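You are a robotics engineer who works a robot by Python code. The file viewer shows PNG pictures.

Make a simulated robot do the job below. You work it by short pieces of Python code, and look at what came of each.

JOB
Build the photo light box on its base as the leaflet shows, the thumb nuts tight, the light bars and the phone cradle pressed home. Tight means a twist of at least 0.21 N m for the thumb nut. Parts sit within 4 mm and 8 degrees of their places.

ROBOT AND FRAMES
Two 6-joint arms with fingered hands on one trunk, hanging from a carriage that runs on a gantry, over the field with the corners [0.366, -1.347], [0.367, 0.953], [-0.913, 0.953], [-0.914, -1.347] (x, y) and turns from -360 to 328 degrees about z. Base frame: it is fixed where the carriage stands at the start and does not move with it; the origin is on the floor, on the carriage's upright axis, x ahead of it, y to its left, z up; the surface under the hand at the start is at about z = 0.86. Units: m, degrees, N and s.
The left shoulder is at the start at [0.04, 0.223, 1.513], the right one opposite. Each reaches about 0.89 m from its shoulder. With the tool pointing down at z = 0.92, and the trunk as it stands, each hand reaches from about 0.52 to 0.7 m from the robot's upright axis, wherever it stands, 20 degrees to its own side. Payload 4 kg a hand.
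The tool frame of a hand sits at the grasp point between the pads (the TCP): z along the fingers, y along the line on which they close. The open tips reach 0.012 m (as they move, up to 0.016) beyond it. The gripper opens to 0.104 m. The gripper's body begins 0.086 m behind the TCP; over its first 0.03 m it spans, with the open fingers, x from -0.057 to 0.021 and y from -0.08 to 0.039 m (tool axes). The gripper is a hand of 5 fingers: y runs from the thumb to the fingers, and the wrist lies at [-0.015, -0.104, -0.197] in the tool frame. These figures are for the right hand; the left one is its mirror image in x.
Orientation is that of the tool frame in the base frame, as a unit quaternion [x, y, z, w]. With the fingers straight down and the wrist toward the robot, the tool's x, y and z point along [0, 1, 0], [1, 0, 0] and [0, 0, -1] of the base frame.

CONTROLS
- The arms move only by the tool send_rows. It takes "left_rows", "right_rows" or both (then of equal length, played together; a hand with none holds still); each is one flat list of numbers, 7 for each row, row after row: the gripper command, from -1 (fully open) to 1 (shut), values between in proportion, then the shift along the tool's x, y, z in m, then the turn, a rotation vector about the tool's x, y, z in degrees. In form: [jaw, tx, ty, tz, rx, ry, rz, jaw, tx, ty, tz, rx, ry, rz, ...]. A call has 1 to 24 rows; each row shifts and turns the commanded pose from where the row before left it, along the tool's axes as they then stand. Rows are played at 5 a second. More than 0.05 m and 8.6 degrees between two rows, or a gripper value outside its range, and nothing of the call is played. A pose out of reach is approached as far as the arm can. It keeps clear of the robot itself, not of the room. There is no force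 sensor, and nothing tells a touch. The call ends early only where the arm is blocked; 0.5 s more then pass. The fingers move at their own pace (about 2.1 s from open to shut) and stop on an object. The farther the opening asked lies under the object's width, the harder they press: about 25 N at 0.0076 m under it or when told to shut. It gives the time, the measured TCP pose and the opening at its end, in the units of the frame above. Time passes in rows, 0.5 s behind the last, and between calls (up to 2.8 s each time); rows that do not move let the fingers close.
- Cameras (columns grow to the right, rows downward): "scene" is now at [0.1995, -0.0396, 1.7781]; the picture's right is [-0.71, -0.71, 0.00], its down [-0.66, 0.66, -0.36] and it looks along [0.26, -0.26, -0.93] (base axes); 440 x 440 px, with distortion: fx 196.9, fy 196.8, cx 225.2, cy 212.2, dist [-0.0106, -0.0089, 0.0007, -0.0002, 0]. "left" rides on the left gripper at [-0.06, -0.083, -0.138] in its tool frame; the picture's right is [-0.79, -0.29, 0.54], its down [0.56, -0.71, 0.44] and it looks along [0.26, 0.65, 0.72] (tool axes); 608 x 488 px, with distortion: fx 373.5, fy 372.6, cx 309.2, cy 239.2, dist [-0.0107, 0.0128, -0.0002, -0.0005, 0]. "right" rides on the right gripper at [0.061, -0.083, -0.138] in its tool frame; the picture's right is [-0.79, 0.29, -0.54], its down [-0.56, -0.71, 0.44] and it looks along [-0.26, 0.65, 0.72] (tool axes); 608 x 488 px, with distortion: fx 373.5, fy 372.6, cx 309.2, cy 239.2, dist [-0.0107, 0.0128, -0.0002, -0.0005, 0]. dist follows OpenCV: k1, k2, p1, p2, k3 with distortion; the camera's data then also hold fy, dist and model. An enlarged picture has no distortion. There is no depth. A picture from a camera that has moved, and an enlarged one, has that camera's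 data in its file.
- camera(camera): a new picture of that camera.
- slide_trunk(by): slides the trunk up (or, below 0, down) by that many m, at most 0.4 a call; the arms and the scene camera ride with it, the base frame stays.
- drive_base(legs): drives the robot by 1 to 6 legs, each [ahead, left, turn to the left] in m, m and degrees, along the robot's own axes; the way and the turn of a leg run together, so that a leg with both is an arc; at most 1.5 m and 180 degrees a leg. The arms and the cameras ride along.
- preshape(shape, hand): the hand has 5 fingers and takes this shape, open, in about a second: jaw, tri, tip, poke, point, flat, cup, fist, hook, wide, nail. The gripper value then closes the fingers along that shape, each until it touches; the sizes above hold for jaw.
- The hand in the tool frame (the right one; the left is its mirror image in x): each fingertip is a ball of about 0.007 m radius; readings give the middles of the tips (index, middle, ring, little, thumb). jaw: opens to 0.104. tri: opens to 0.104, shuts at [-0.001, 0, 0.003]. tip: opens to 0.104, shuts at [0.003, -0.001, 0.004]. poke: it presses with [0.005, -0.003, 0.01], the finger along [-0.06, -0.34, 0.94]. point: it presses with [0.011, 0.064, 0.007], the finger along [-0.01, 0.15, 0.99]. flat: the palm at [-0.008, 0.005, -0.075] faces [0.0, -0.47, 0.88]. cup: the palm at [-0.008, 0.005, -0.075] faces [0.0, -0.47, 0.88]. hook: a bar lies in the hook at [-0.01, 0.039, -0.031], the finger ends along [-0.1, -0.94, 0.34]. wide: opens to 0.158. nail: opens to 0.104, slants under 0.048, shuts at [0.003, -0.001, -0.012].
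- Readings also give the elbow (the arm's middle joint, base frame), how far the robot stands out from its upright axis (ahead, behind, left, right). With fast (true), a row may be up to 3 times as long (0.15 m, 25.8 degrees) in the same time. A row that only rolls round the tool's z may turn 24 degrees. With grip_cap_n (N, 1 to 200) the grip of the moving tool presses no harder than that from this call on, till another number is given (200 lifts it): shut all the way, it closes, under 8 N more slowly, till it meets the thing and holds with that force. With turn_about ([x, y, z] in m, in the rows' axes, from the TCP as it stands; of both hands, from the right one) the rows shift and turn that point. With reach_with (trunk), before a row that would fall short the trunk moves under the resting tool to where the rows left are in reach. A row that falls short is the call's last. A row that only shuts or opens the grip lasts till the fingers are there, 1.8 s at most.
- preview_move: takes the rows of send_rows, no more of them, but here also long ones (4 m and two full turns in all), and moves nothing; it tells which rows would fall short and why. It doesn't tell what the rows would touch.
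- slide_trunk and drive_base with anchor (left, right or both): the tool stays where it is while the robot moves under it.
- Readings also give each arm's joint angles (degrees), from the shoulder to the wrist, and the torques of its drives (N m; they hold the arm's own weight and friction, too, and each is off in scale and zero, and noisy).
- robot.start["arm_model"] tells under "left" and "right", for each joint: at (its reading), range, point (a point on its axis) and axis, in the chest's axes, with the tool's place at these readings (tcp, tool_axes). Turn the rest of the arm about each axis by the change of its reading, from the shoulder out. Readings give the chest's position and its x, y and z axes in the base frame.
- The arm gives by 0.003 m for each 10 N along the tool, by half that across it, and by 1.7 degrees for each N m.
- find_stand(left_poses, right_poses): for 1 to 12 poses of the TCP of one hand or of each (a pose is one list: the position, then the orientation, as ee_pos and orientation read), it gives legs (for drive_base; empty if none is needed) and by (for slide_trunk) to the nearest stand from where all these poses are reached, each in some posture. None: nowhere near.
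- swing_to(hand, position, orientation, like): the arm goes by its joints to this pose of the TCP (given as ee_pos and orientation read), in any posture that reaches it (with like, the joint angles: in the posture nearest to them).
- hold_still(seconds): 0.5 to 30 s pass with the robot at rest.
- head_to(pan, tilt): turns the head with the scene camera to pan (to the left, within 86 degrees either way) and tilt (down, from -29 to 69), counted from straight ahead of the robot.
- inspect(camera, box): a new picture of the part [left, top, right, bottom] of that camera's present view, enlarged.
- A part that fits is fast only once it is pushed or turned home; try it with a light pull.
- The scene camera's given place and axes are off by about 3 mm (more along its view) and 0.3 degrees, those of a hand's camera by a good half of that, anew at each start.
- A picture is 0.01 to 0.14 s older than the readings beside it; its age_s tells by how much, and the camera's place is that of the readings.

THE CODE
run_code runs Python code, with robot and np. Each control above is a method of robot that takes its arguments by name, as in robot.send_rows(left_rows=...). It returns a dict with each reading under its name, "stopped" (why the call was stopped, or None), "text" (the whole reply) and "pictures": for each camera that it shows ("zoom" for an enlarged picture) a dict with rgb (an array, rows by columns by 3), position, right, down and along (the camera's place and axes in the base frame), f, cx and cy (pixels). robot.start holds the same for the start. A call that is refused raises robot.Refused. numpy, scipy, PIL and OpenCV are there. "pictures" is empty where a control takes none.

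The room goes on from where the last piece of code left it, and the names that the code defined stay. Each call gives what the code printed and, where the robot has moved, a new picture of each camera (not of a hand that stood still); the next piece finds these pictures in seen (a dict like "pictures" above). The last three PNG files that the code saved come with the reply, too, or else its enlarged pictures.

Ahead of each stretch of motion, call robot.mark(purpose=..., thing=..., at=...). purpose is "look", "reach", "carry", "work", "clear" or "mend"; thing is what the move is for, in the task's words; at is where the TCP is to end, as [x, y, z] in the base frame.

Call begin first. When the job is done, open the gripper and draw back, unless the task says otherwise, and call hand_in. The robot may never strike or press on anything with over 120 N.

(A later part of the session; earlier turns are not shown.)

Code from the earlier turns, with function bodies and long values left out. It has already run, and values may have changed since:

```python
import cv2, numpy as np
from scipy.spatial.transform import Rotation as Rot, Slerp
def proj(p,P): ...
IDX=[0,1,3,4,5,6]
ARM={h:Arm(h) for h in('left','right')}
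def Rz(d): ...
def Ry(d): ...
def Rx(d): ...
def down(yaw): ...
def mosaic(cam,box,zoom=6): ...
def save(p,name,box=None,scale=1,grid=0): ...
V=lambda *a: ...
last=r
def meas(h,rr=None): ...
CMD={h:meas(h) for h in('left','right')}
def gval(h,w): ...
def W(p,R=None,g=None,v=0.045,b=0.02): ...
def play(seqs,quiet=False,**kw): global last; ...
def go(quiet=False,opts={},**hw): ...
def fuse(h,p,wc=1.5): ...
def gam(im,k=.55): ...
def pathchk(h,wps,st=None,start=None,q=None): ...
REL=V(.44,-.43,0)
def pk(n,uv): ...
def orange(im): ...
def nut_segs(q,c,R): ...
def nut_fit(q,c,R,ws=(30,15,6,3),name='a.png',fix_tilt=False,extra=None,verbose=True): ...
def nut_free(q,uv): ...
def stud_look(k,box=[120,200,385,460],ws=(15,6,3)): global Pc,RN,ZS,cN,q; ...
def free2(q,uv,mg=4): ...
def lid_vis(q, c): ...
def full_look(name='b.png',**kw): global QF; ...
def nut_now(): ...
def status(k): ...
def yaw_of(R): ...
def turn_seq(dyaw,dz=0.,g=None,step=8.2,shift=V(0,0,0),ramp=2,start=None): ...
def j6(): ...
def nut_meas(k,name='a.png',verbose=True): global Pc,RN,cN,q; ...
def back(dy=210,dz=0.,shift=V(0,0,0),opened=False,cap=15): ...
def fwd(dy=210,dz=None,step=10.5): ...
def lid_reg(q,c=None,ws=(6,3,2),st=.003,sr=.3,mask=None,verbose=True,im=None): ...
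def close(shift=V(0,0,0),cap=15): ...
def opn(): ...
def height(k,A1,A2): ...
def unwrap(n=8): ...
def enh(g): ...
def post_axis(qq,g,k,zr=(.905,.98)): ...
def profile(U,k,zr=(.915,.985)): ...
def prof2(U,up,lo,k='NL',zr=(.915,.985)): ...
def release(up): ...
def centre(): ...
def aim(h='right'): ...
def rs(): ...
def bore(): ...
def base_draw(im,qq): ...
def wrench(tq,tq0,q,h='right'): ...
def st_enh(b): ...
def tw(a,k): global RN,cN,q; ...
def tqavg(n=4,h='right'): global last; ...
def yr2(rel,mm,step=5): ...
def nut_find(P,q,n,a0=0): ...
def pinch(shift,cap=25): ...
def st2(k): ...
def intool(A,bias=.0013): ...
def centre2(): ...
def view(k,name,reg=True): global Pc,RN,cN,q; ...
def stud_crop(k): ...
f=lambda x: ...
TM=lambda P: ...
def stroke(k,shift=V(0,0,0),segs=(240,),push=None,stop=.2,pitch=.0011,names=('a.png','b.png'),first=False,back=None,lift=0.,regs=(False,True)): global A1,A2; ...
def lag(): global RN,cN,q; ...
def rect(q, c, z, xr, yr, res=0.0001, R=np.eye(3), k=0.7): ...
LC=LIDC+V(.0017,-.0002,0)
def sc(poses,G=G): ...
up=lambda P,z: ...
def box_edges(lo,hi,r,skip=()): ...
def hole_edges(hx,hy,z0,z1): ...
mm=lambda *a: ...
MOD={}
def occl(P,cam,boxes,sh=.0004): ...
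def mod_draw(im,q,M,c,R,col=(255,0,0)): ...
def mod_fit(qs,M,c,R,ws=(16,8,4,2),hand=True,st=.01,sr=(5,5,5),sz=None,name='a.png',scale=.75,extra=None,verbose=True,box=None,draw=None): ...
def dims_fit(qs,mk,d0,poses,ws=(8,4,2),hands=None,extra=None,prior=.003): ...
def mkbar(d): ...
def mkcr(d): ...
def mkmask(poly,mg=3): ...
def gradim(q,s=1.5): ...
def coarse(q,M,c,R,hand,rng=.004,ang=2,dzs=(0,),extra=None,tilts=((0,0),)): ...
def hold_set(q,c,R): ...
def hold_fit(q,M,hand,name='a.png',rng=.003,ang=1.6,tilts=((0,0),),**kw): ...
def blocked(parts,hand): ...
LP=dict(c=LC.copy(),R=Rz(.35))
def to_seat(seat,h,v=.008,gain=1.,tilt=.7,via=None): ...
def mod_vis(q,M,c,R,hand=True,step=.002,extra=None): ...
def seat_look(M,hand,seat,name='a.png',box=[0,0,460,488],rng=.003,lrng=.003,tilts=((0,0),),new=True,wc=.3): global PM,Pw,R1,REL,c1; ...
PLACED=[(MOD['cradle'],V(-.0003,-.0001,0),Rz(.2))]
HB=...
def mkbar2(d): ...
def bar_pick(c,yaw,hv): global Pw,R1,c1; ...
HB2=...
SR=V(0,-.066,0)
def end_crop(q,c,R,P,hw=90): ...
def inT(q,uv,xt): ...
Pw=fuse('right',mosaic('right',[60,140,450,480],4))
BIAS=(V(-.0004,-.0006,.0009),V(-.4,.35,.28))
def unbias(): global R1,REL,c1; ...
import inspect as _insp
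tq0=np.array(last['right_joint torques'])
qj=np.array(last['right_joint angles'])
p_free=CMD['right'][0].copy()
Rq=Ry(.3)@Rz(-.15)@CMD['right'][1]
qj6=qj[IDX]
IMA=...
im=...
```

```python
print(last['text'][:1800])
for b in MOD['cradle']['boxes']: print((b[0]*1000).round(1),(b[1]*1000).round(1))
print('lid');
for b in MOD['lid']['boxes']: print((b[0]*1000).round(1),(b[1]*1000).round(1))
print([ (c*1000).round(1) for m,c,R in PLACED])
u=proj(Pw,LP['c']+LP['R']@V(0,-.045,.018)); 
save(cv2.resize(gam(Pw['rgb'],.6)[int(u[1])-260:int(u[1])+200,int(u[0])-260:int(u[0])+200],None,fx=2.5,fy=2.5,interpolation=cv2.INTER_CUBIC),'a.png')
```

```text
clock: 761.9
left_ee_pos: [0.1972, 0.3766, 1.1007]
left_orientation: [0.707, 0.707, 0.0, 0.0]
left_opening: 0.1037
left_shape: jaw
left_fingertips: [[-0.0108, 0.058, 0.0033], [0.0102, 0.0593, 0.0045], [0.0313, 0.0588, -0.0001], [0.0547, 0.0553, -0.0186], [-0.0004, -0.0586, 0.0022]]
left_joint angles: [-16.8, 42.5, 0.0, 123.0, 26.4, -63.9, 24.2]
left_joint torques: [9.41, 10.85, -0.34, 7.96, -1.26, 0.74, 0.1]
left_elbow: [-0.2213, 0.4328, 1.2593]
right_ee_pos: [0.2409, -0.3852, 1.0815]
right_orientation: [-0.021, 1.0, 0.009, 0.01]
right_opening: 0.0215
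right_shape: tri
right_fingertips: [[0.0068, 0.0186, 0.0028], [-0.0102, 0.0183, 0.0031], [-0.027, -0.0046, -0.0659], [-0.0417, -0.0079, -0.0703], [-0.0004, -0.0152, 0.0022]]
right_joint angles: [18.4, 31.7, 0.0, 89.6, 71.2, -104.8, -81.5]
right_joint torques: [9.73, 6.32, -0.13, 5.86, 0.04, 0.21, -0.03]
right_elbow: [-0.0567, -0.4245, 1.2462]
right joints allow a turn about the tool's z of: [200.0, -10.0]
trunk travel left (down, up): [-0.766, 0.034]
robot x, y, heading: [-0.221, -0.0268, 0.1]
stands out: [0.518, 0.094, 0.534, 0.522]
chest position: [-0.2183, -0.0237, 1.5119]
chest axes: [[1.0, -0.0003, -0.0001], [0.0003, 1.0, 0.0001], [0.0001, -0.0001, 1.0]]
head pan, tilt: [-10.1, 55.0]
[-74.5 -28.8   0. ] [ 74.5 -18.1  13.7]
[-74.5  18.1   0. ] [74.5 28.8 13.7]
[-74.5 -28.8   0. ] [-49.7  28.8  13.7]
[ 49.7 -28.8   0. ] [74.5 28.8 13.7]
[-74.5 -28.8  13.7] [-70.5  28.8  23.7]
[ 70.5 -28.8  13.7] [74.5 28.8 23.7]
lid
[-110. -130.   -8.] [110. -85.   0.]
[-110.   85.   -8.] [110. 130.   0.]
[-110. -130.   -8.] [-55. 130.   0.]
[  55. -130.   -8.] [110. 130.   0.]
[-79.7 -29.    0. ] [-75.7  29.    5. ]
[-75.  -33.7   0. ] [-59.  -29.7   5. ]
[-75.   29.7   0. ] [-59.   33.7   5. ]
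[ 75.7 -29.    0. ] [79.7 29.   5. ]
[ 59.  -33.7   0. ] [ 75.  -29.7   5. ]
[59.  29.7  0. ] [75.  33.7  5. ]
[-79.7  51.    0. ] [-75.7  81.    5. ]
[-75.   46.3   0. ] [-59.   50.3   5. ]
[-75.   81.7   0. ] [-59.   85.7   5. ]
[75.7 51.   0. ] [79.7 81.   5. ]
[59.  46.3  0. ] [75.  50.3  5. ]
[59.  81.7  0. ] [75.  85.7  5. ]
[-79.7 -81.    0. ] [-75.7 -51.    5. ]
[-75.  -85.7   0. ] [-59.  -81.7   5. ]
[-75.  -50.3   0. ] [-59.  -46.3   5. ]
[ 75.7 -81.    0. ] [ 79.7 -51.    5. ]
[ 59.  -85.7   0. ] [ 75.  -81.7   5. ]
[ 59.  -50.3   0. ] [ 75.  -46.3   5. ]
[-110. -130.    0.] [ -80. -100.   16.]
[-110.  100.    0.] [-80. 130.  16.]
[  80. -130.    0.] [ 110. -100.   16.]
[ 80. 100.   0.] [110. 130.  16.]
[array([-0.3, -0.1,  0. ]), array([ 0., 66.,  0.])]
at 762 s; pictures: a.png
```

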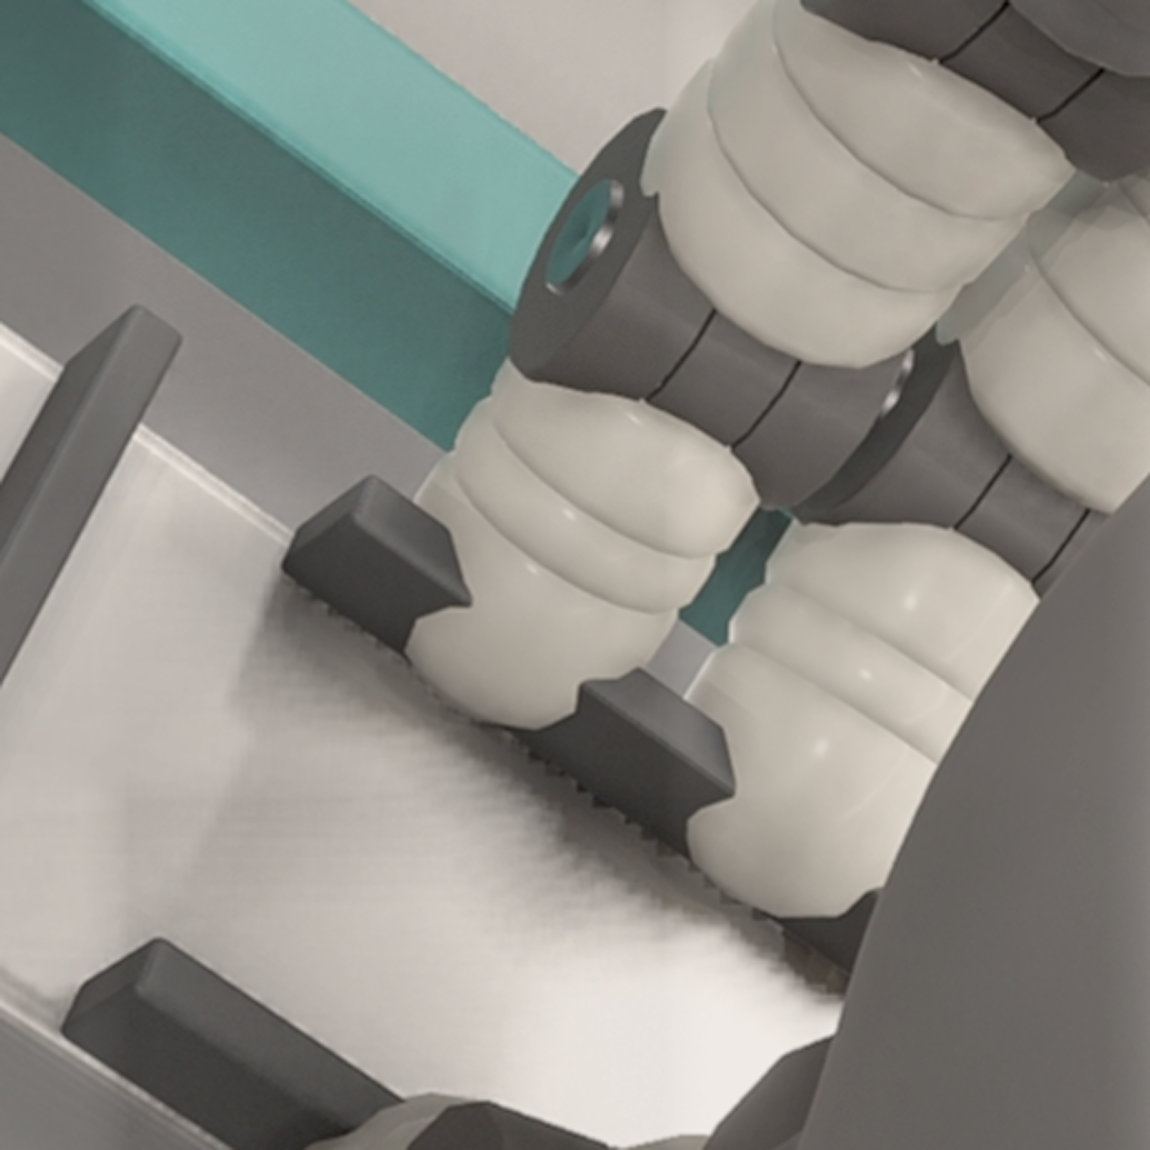

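```python
B0=BIAS; BIAS=(V(-.0002,-.0005,.0003),V(-.5,.25,.35))
unbias(); rs()
robot.mark(purpose='mend',thing='light bar',at=[0.2412,-0.3845,1.079])
to_seat(SR,.0008,v=.006,gain=1.,tilt=.8,via=.0040)
d,a=seat_look(MOD['bar'],HB2,SR,wc=.001,name=None)
print(meas('right')[0],aim(),CMD['right'][0])
def ends(): return np.hstack([end_crop(Pw,LP['c'],LP['R'],SR+V(-.068,-.010,.005),hw=110),end_crop(Pw,LP['c'],LP['R'],SR+V(.068,-.012,.005),hw=110)])
save(ends(),'a.png')
```

```text
unbiased [-0.46 -1.27  3.86] [-1.66  0.66  0.15]
["right joints allow a turn about the tool's z of: [200.0, -10.0]"]
right t 762.8 p [ 0.2419 -0.3852  1.0774] err mm [ 0.8 -0.4 -1.2] deg [-0.1  0.1 -0. ] open 0.0192 q [18.1, 32.0, 0.0, 88.8, 72.5, -103.7, -82.0] tq [8.8, 6.78, -0.18, 5.76, 0.19, 0.37, 0.06]
fit [ 0.243  -0.3852  1.0558] rot [-2.36  1.19  1.  ] res 0.65 1.5 [33, 25, 13, 3, 6, 6, 15, 4, 6, 13, 13] sd [0.07 0.11 0.17 0.31 0.14 0.08]
  in tool mm [-0.9 -1.3 21.9] rot vs hand [-4.63  2.75 -1.04]
fit [ 0.243  -0.3182  1.0532] rot [0.17 0.03 0.39] res 0.24 0.51 [43, 43, 31, 98, 22, 25, 5, 7, 7, 5] sd [0.06 0.03 0.06 0.04 0.07 0.03]
== part off seat mm [-0.42 -0.91  2.83] deg [-2.52  1.17  0.61] | tq [8.8, 6.78, -0.18, 5.76, 0.19, 0.37, 0.06]
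[ 0.2419 -0.3852  1.0774] [ 0.2407 -0.385   1.0783] [ 0.2411 -0.3848  1.0786]
at 763 s; pictures: scene, a.png
```

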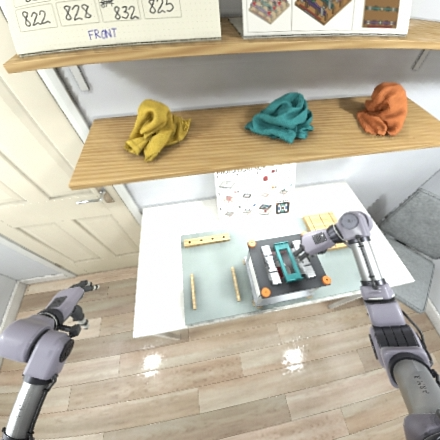

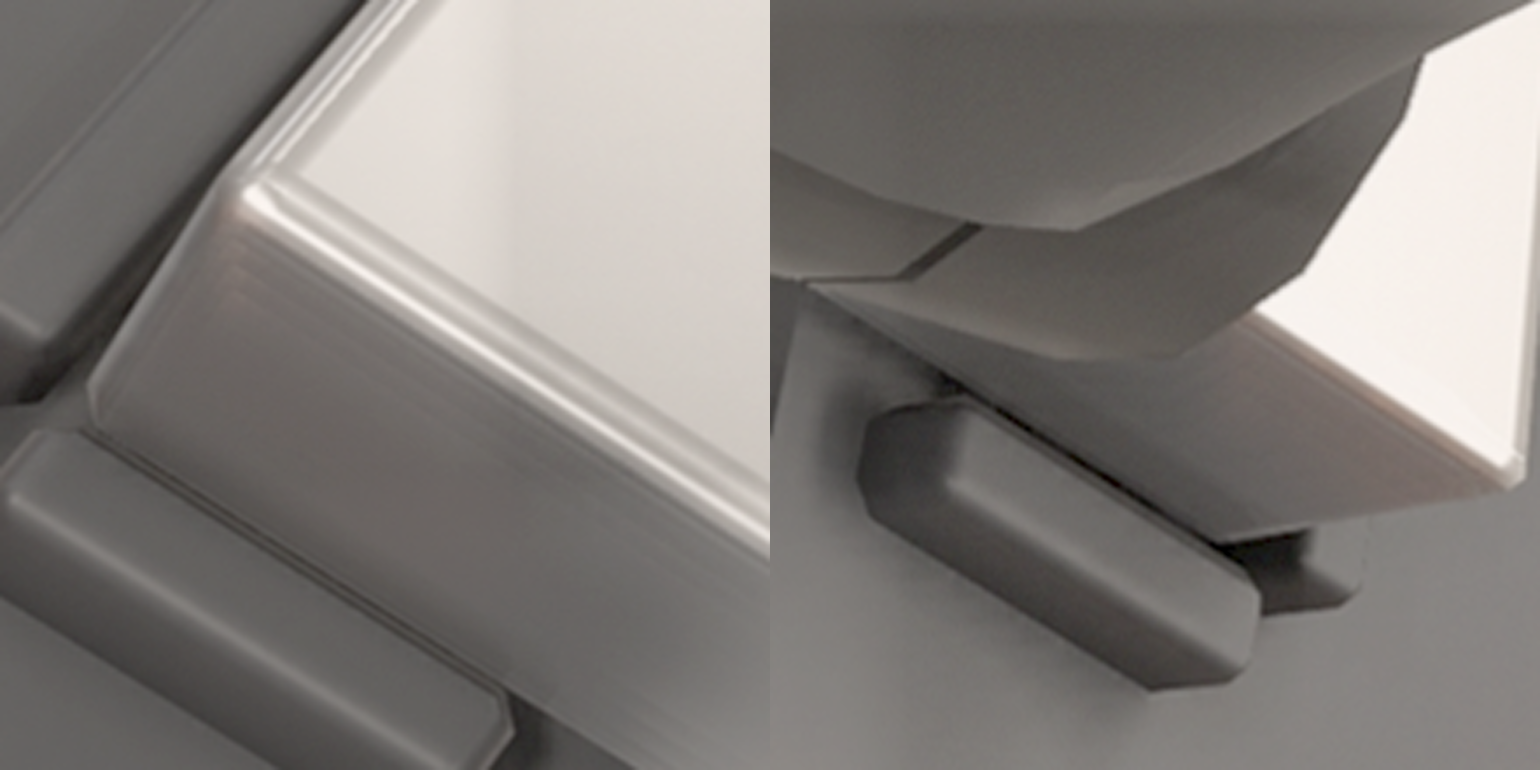

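```python
rs()
robot.mark(purpose='mend',thing='light bar',at=[0.241,-0.384,1.0775])
p0=CMD['right'][0].copy(); Rq=Rz(-.4)@CMD['right'][1]
go(right=[W(p0+V(0,.0010,0),Rq,v=.004,b=0),W(p0+V(0,.0010,-.0010),Rq,v=.005,b=0)])
d,a=seat_look(MOD['bar'],HB2,SR,wc=.001,name=None)
print(meas('right')[0],aim(),CMD['right'][0])
save(ends(),'a.png')
```

```text
["right joints allow a turn about the tool's z of: [200.0, -10.0]"]
right t 763.2 p [ 0.2419 -0.3848  1.0774] err mm [ 1.2 -0.8  0.1] deg [-0.1  0.1 -0.1] open 0.0191 q [17.9, 32.1, 0.0, 89.1, 72.6, -103.3, -81.5] tq [8.9, 5.97, -0.45, 5.73, 0.18, 0.32, 0.03]
fit [ 0.2432 -0.3852  1.0564] rot [-2.28  0.4   0.48] res 0.66 1.48 [33, 25, 13, 3, 6, 6, 15, 4, 6, 13, 13] sd [0.07 0.11 0.17 0.29 0.14 0.08]
  in tool mm [-1.1 -1.4 21.7] rot vs hand [-4.55  1.94 -1.1 ]
fit [ 0.2431 -0.3186  1.0548] rot [0.12 0.07 0.08] res 0.23 0.5 [43, 43, 52, 98, 23, 25, 6, 7, 7, 5] sd [0.05 0.03 0.05 0.03 0.07 0.02]
== part off seat mm [ 0.03 -0.62  1.72] deg [-2.4   0.34  0.39] | tq [8.9, 5.97, -0.45, 5.73, 0.18, 0.32, 0.03]
[ 0.2419 -0.3848  1.0774] [ 0.2408 -0.3841  1.0774] [ 0.2407 -0.384   1.0773]
at 763 s; pictures: scene, a.png
```

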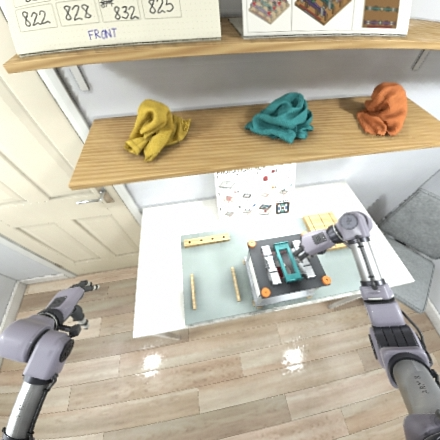

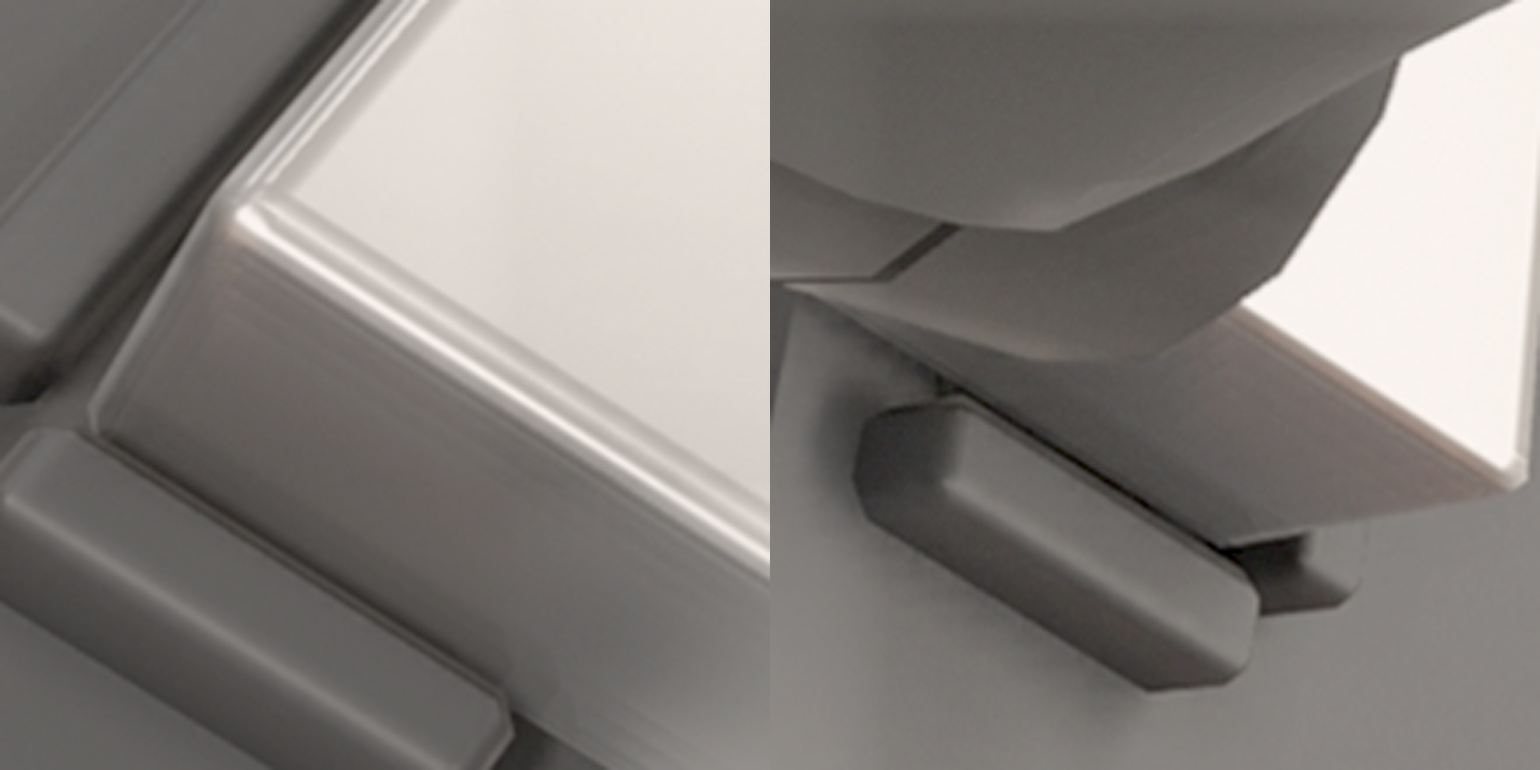

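```python
rs(); p0=CMD['right'][0].copy(); R0=CMD['right'][1]
g38=gval('right',.038)
robot.mark(purpose='mend',thing='light bar',at=[0.2416,-0.3848,1.094])
play({'right':[(p0,R0,g38)]})
Rp=down(90.4)
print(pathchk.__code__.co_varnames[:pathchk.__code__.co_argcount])
go(right=[W(p0+V(0,0,.008),R0,g38,v=.02,b=.003),W(V(.2416,-.3848,1.094),Rp,g38,v=.02)])
q=fuse('right',mosaic('right',[0,0,460,488],4))
save(q['rgb'],'a.png',scale=.7)
```

```text
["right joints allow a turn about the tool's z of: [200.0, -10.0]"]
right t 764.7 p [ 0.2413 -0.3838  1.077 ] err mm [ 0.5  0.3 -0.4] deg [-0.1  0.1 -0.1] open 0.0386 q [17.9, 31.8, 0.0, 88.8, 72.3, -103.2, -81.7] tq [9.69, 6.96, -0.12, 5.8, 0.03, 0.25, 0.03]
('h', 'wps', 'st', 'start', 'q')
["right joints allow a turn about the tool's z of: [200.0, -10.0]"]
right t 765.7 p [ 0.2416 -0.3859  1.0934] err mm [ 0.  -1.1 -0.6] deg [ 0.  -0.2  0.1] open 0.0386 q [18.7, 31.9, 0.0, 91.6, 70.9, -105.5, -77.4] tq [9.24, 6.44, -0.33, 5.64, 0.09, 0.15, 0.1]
at 766 s; pictures: scene, right, a.png
```

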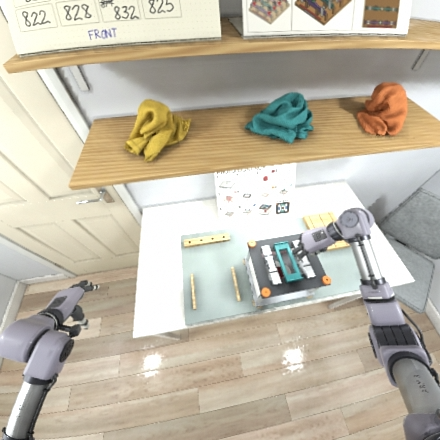

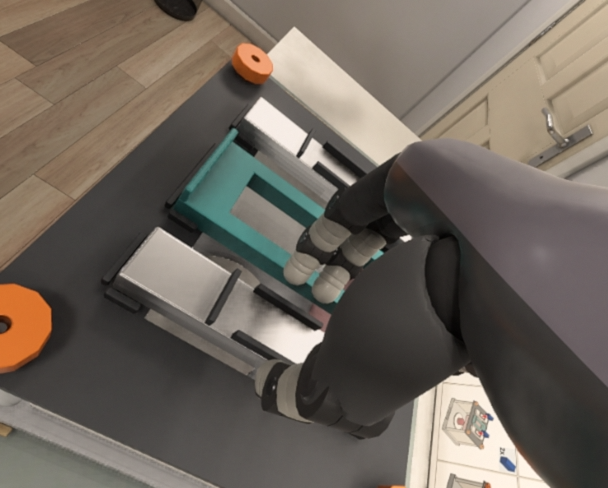

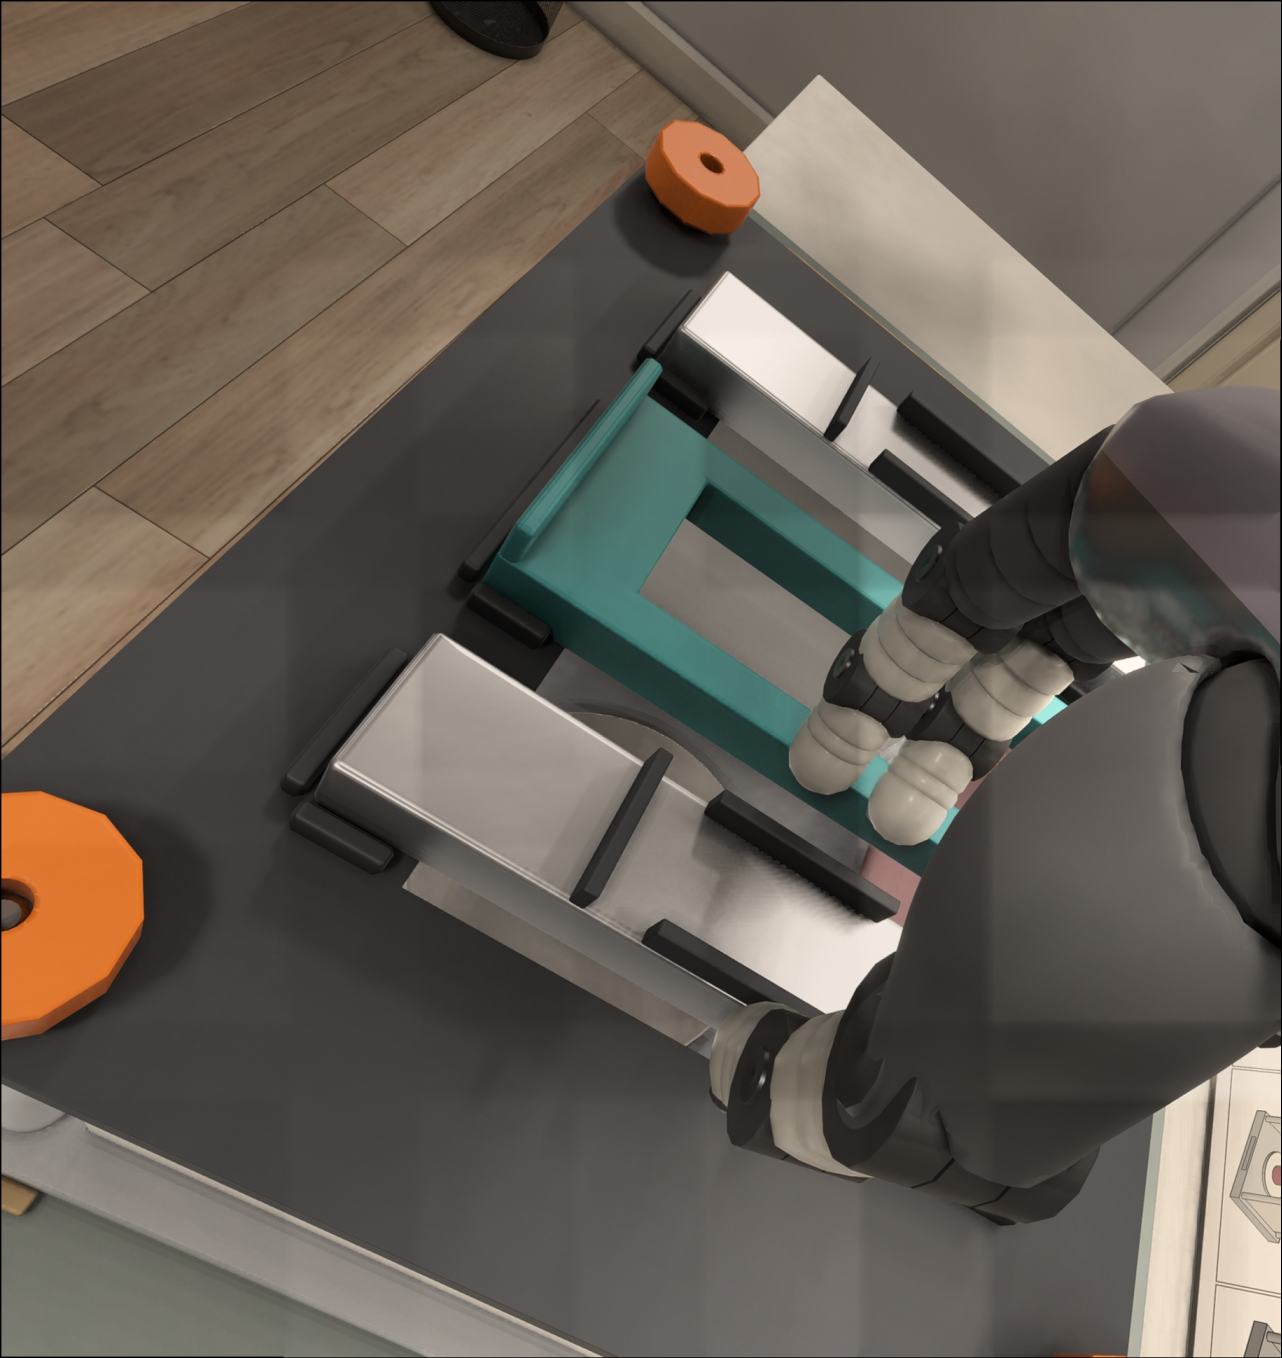

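```python
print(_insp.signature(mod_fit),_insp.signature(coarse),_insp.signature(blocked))
def lid_look(q,hand,parts,rng=.003):
    hm=blocked([(m,LP['c']+LP['R']@c,LP['R']@R) for m,c,R in parts],hand) if False else None
    return hm
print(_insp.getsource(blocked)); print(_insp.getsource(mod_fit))
```

```text
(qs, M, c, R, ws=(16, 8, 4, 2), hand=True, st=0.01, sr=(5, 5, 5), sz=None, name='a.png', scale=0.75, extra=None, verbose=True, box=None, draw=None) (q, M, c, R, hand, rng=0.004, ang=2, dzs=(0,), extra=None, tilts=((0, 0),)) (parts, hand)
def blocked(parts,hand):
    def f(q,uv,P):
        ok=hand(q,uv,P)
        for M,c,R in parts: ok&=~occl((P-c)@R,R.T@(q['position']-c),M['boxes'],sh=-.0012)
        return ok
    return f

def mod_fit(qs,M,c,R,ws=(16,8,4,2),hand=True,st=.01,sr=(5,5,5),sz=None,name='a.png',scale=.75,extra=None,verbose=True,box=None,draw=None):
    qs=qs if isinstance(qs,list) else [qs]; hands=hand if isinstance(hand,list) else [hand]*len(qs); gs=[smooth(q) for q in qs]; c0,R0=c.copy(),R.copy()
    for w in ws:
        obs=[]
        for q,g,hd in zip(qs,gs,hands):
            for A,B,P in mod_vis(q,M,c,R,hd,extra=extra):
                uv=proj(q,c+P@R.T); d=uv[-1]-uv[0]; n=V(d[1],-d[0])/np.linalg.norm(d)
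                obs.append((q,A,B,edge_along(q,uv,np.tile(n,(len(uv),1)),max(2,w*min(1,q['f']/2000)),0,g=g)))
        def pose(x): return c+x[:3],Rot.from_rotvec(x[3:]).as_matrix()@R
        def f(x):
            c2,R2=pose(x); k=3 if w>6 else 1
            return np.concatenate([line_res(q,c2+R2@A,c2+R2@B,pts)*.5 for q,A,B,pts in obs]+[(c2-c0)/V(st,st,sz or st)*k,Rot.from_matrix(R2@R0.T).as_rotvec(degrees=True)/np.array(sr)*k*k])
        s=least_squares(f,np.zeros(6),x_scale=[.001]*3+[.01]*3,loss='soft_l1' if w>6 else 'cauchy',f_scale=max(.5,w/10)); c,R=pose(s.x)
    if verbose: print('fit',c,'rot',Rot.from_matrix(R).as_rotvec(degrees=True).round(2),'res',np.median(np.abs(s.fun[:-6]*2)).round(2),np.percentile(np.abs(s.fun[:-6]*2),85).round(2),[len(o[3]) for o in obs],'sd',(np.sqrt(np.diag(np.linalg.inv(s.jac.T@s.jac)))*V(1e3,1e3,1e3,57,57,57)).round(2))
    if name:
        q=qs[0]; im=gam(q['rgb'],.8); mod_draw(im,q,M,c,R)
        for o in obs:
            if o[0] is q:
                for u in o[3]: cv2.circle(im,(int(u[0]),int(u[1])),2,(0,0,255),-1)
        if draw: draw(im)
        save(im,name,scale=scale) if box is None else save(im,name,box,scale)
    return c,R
at 766 s; pictures: none, as the robot has not moved
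```

```python
def all_fit(q,hand,parts,name='a.png'):
    wp=[(m,LP['c']+LP['R']@c,LP['R']@R) for m,c,R in parts]
    hm=blocked(wp,hand)
    c,R=coarse(q,MOD['lid'],V(LC[0],LC[1],1.0556),Ry(.15)@Rz(.4),hm,rng=.003,ang=.4,dzs=np.arange(-.0015,.0016,.00075))
    c,R=mod_fit(q,MOD['lid'],c,R,hand=hm,ws=(8,6,4,2),sr=(.3,.3,1),sz=.002,name=None); LP['c'],LP['R']=c,R
    wp=[(m,c+R@cc_,R@RR) for m,cc_,RR in parts]; out=[]
    im=gam(q['rgb'],.8)
    for i,(m,c2,R2) in enumerate(wp):
        hm=blocked([w for j,w in enumerate(wp) if j!=i]+[(MOD['lid'],c,R)],hand)
        c3,R3=mod_fit(q,m,c2,R2,hand=hm,ws=(8,6,4,2),sr=(.5,.5,1),sz=.002,name=None,verbose=False)
        d=R.T@(c3-c)-parts[i][1]; a=Rot.from_matrix(R.T@R3@parts[i][2].T).as_rotvec(degrees=True); out.append((c3,R3,d,a))
        print(i,'off mm',(d*1000).round(2),'deg',a.round(2)); mod_draw(im,q,m,c3,R3,(255,255,0))
    if name: save(im,name,scale=.7)
    return out
PARTS=PLACED+[(MOD['bar'],SR,np.eye(3))]
o=all_fit(q,HB,PARTS)
```

```text
fit [ 0.241  -0.3195  1.0564] rot [-0.04 -0.05 -0.02] res 0.54 1.81 [44, 44, 54, 98, 19, 28, 8, 7, 7, 11, 4, 14, 7] sd [0.06 0.06 0.08 0.04 0.08 0.04]
0 off mm [ 0.69  1.01 -0.61] deg [0.4  0.21 0.7 ]
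1 off mm [ 0.16  0.53 -0.08] deg [-0.05  0.12  0.46]
2 off mm [0.4  0.16 1.06] deg [-0.53 -2.75 -1.29]
at 766 s; pictures: a.png
```

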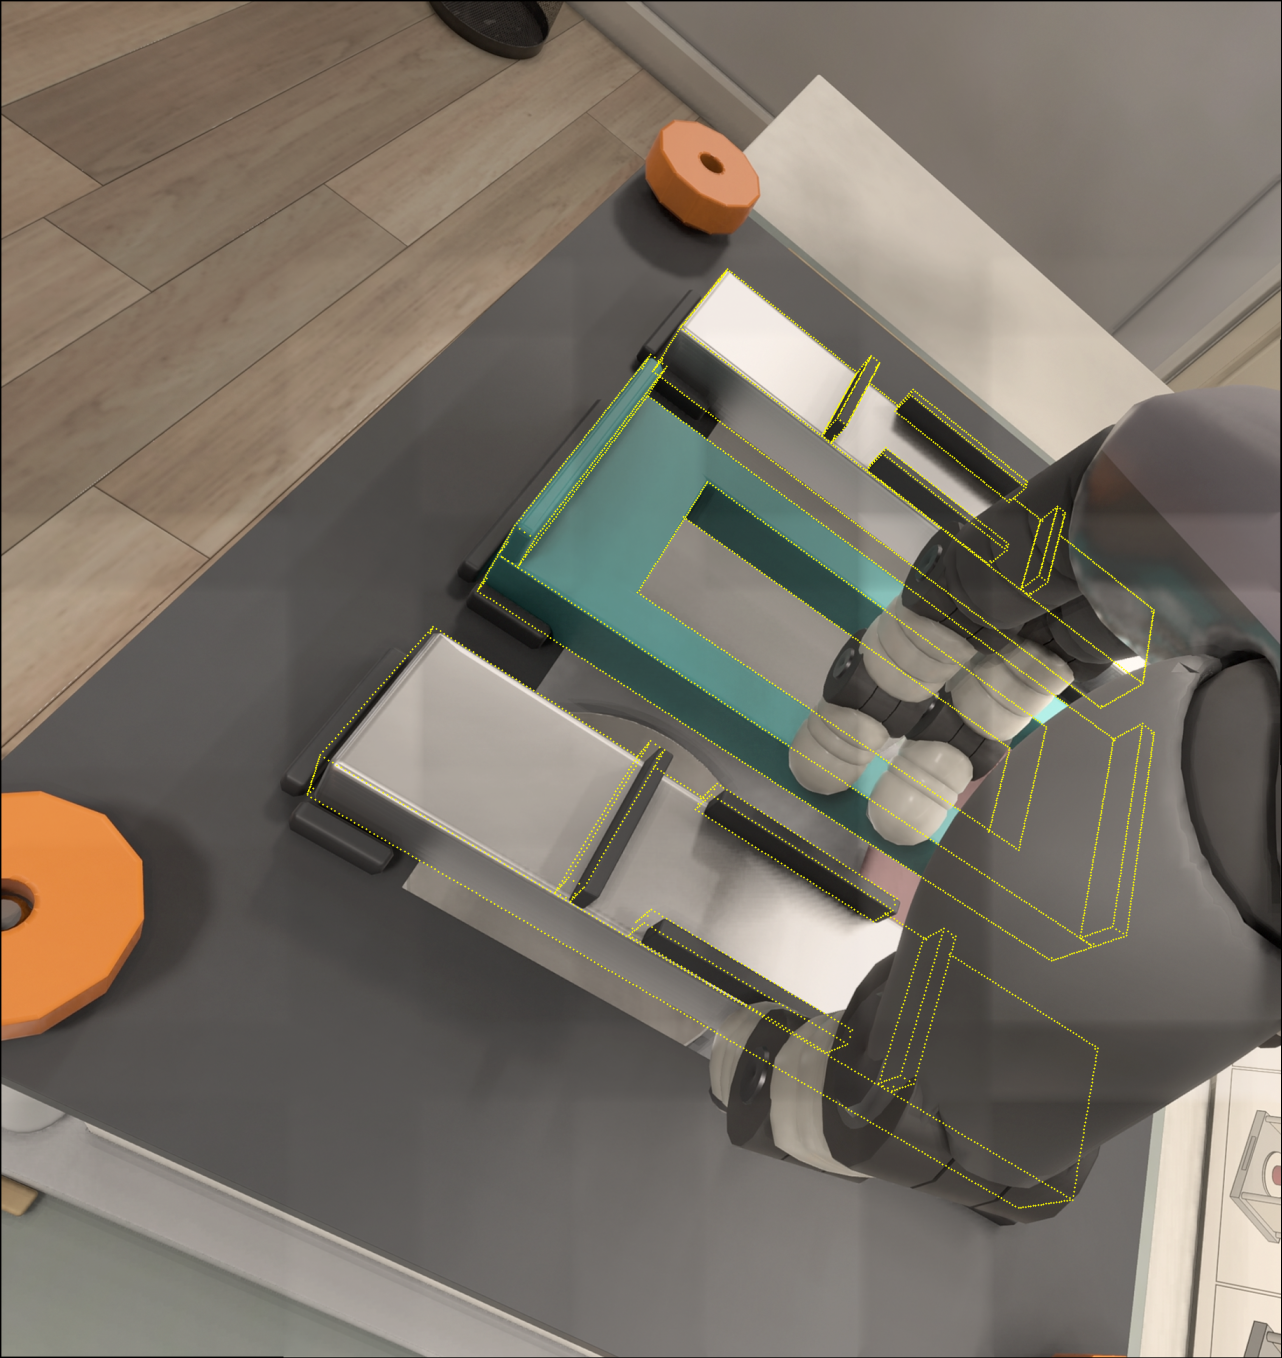

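```python
import io,contextlib,re
def qfit(q,M,c,R,hand,**kw):
    s=io.StringIO()
    with contextlib.redirect_stdout(s): c,R=mod_fit(q,M,c,R,hand=hand,name=None,**kw)
    m=re.search(r'res (\S+) (\S+)',s.getvalue()); return float(m.group(1))+.3*float(m.group(2)),c,R
def multi(q,M,c,R,hand,d=.0012,**kw):
    res=[qfit(q,M,c+V(dx,dy,0),R,hand,**kw) for dx in (-d,0,d) for dy in (-d,0,d)]
    res.sort(key=lambda r:r[0]); return res[0]
def all_fit(q,hand,parts,name='a.png',which=None):
    wp=[(m,LP['c']+LP['R']@c,LP['R']@R) for m,c,R in parts]
    hm=blocked(wp,hand)
    e,c,R=multi(q,MOD['lid'],V(LC[0],LC[1],1.0556),Ry(.1)@Rx(.1)@Rz(.4),hm,ws=(8,6,4,2),sr=(.3,.3,1),sz=.002); LP['c'],LP['R']=c,R
    print('lid',c,Rot.from_matrix(R).as_rotvec(degrees=True).round(2),round(e,2))
    wp=[(m,c+R@cc_,R@RR) for m,cc_,RR in parts]; out=[]
    im=gam(q['rgb'],.8); mod_draw(im,q,MOD['lid'],c,R)
    for i,(m,c2,R2) in enumerate(wp):
        if which is not None and i not in which: continue
        hm=blocked([w for j,w in enumerate(wp) if j!=i]+[(MOD['lid'],c,R)],hand)
        e,c3,R3=multi(q,m,c2,R2,hm,ws=(8,6,4,2),sr=(.15,.15,1),sz=.002)
        d=R.T@(c3-c)-parts[i][1]; a=Rot.from_matrix(R.T@R3@parts[i][2].T).as_rotvec(degrees=True); out.append((c3,R3,d,a))
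        print(i,'off mm',(d*1000).round(2),'deg',a.round(2),round(e,2)); mod_draw(im,q,m,c3,R3,(255,255,0))
    if name: save(im,name,scale=.7)
    return out
o=all_fit(q,HB,PARTS)
```

```text
lid [ 0.2416 -0.3191  1.0559] [0.07 0.23 0.38] 0.49
0 off mm [ 0.08  0.6  -0.14] deg [ 0.29 -0.    0.36] 0.3
1 off mm [-0.    0.42  0.07] deg [-0.04 -0.01  0.28] 0.41
2 off mm [ 0.18 -0.05  1.42] deg [-0.49  0.03  0.05] 0.63
at 766 s; pictures: a.png
```

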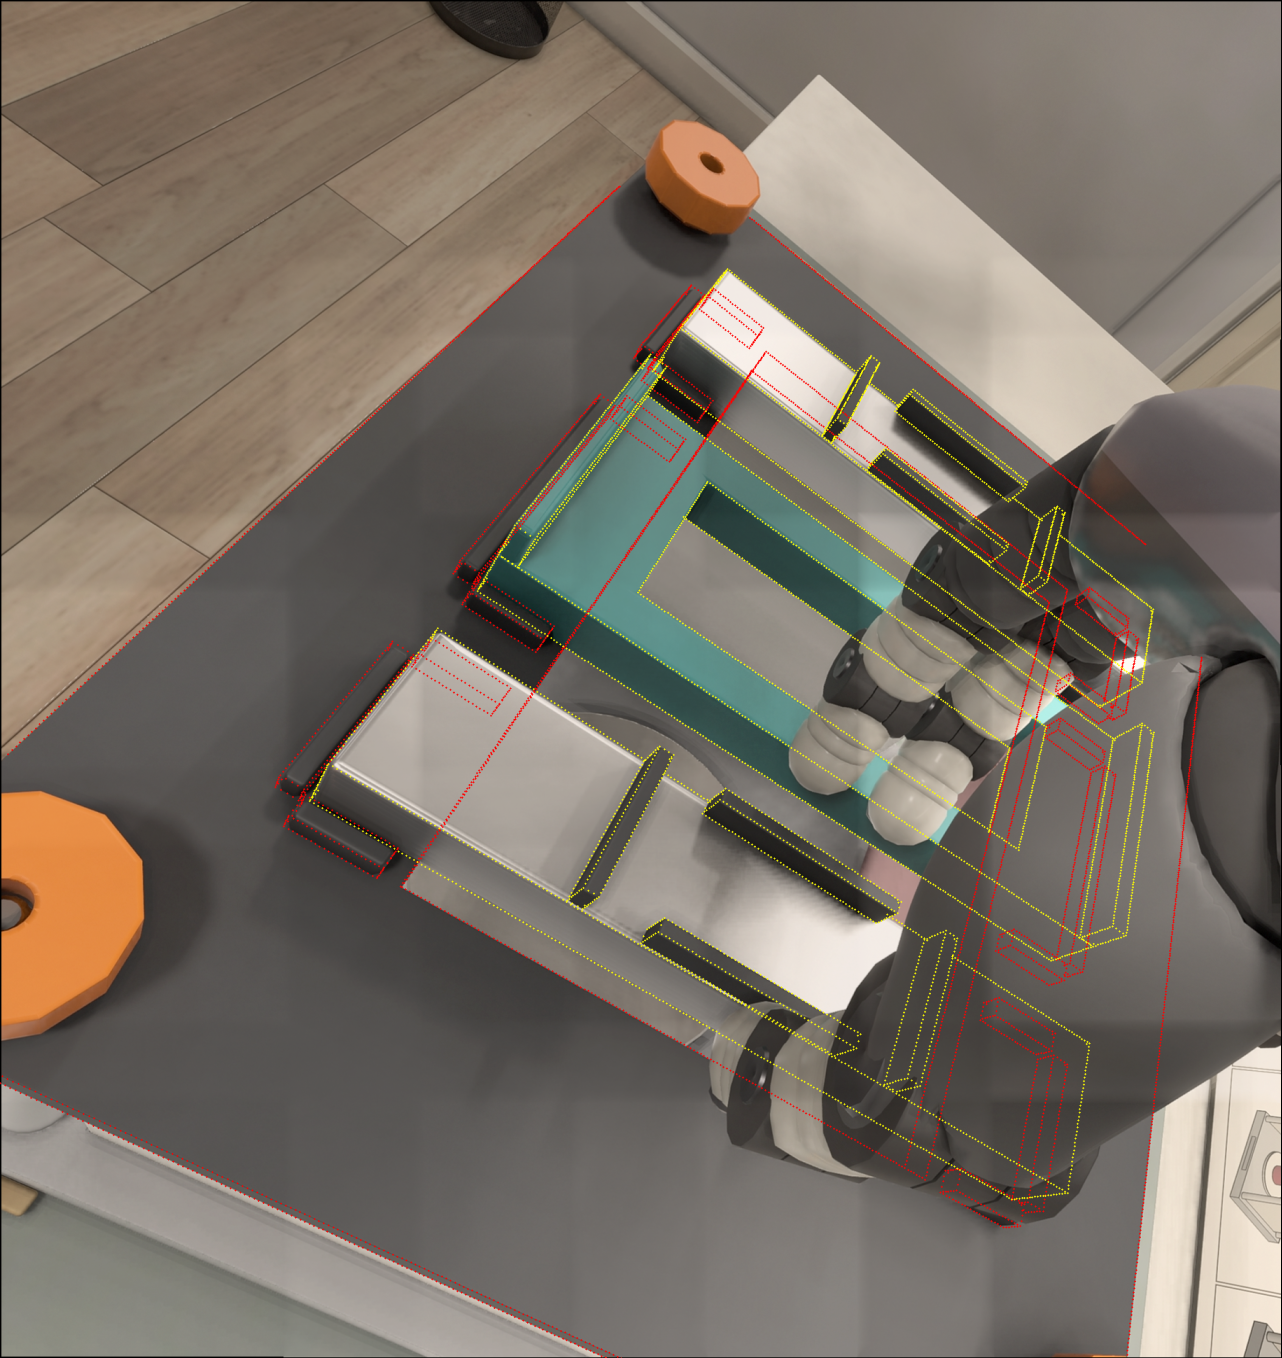

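```python
QB=q
rs(); p1=CMD['right'][0].copy()
robot.mark(purpose='work',thing='light bar',at=[0.241,-0.385,1.082])
play({'right':[(p1,Rp,1.)]},grip_cap_n=25)
tq0=np.array(last['right_joint torques']); qj6=np.array(last['right_joint angles'])[IDX]
print(last['right_fingertips'])
pc=V(.2413,-.3850,1.0845)
def press_pt(dz): return pc+V(-.33*dz,.12*dz,-dz)
go(right=[W(pc,Rp,1.,v=.02,b=0),W(press_pt(.020),Rp,1.,v=.015,b=0)])
print(wrench(np.array(last['right_joint torques']),tq0,qj6)); print(last['right_fingertips'])
q=fuse('right',mosaic('right',[0,0,460,488],4),.001)
o=all_fit(q,HB2,PARTS)
```

```text
["right joints allow a turn about the tool's z of: [200.0, -10.0]"]
right t 767.6 p [ 0.2416 -0.3859  1.0934] err mm [ 0.1 -1.  -0.7] deg [ 0.1 -0.2  0.1] open 0.0001 q [18.7, 31.9, 0.0, 91.6, 70.9, -105.5, -77.5] tq [9.34, 6.34, -0.46, 5.97, -0.01, 0.27, 0.03]
[[0.0062, 0.004, 0.005], [-0.0097, 0.0038, 0.0041], [-0.0267, -0.0068, -0.0544], [-0.0419, -0.0086, -0.0621], [0.0001, -0.0068, 0.003]]
["right joints allow a turn about the tool's z of: [200.0, -10.0]"]
right t 768.9 p [ 0.2403 -0.3828  1.0831] err mm [ 5.6 -0.2 18.6] deg [ 0.2 -0.2  0.3] open 0.0001 q [17.7, 31.1, 0.0, 90.9, 70.0, -104.5, -78.8] tq [-1.74, 3.02, -0.39, -4.8, -2.71, 0.63, -0.81]
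(array([  5.88,  -3.85, -36.76,   0.32]), array([0.42, 0.45, 0.84, 0.05]))
[[0.0066, 0.0017, 0.0029], [-0.0099, -0.0014, 0.0022], [-0.0272, -0.0052, -0.0652], [-0.0425, -0.0079, -0.0705], [-0.0013, -0.0042, 0.0018]]
lid [ 0.242  -0.3184  1.0556] [0.09 0.19 0.36] 0.38
0 off mm [ 0.07  0.75 -0.21] deg [0.32 0.   0.4 ] 0.38
1 off mm [-0.02  0.34  0.16] deg [-0.03 -0.01  0.26] 0.42
2 off mm [ 0.02 -0.23  0.75] deg [-0.65  0.01 -0.07] 0.63
at 769 s; pictures: scene, right, a.png
```

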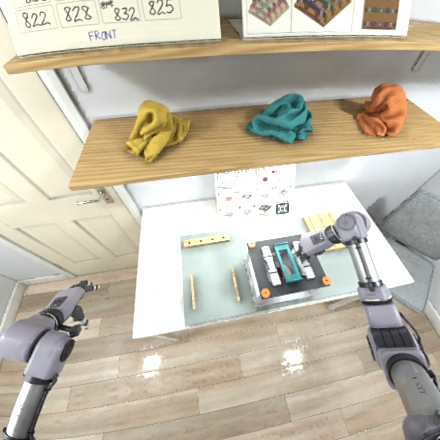

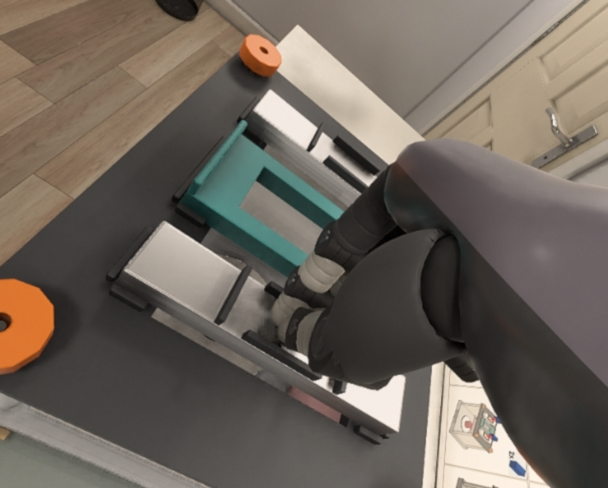

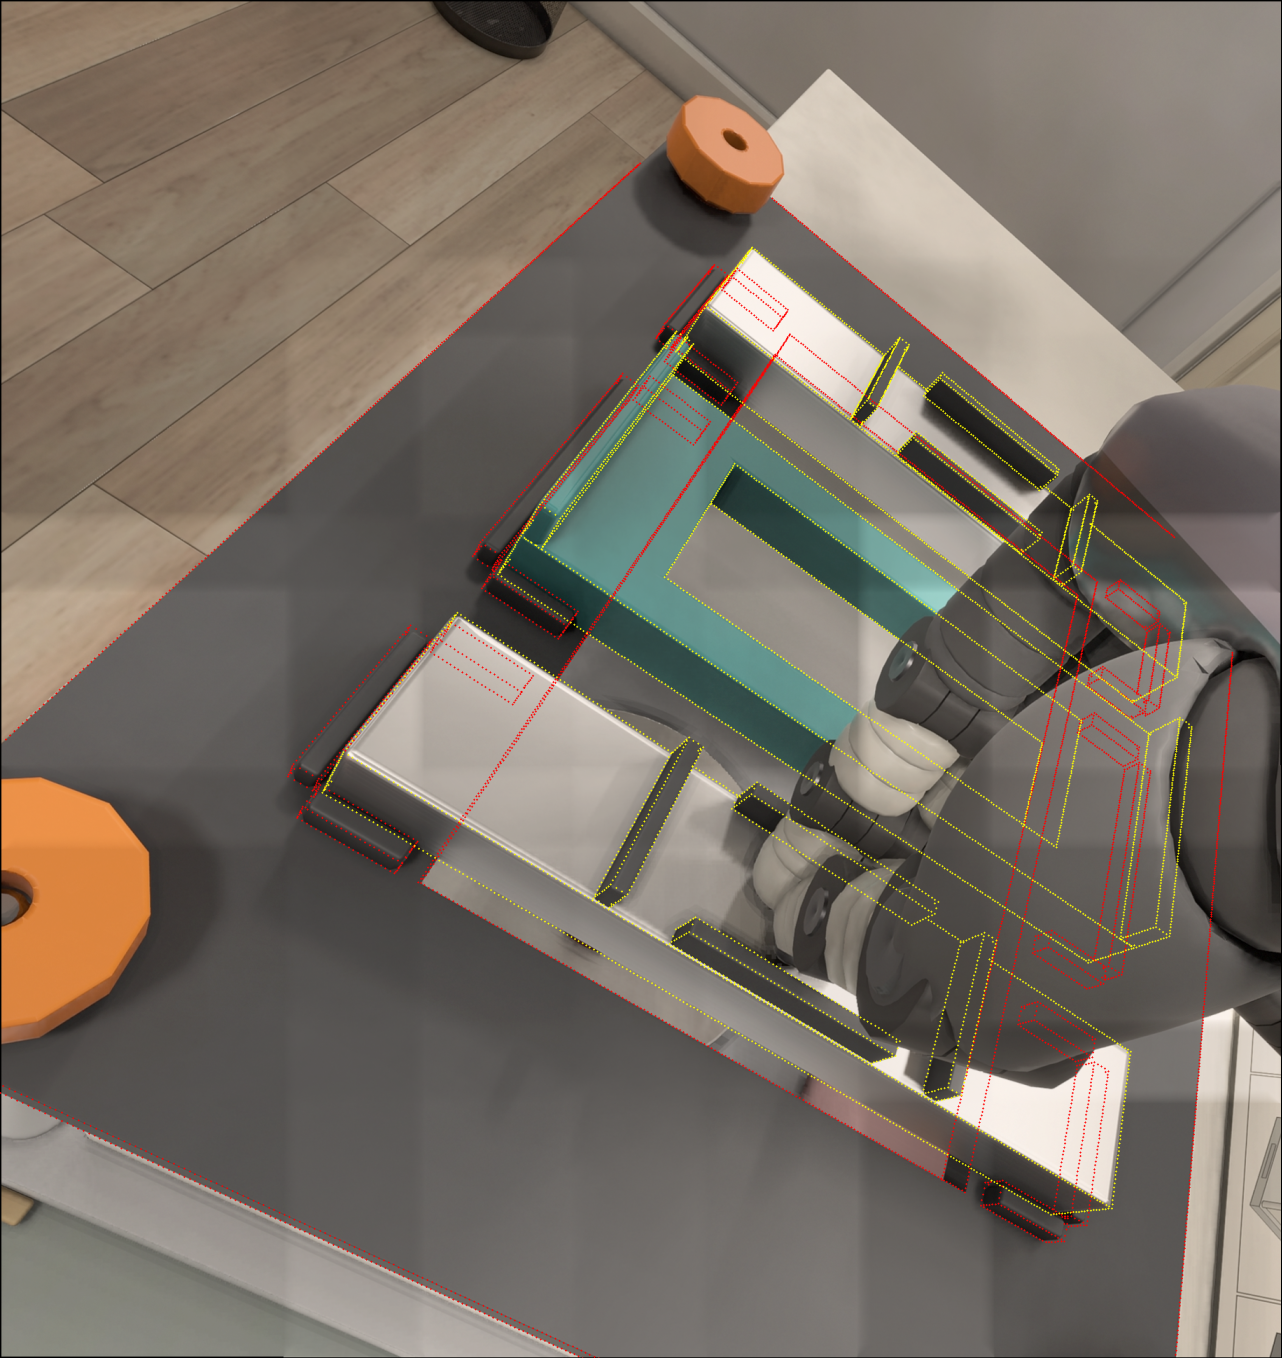

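```python
robot.mark(purpose='reach',thing='light bar',at=[0.2416,-0.385,1.094])
go(right=[W(pc,Rp,1.,v=.025,b=0),W(V(.2416,-.3848,1.094),Rp,1.,v=.025,b=0)],quiet=True)
play({'right':[(V(.2416,-.3848,1.094),Rp,g38)]})
q=fuse('right',mosaic('right',[0,0,460,488],4))
o=all_fit(q,HB,PARTS,name=None)
def cr(q,P,hw=110): return end_crop(q,LP['c'],LP['R'],P,hw)
save(np.hstack([cr(QB,SR+V(-.068,-.01,.005)),cr(q,SR+V(-.068,-.01,.005))]),'a.png')
```

```text
["right joints allow a turn about the tool's z of: [200.0, -10.0]"]
right t 771.0 p [ 0.2421 -0.3846  1.0943] err mm [0.5 0.2 0.3] deg [ 0.1 -0.3  0.1] open 0.0366 q [18.6, 32.0, 0.0, 91.8, 71.1, -105.5, -77.3] tq [9.56, 6.18, -0.45, 5.72, 0.0, 0.24, 0.05]
lid [ 0.2423 -0.3191  1.0553] [0.12 0.19 0.34] 0.45
0 off mm [ 0.07  0.65 -0.18] deg [0.34 0.   0.37] 0.32
1 off mm [-0.04  0.35  0.09] deg [-0.07 -0.01  0.22] 0.41
2 off mm [-0.53 -0.64  1.31] deg [-0.55 -0.03  0.03] 0.48
at 771 s; pictures: scene, right, a.png
```

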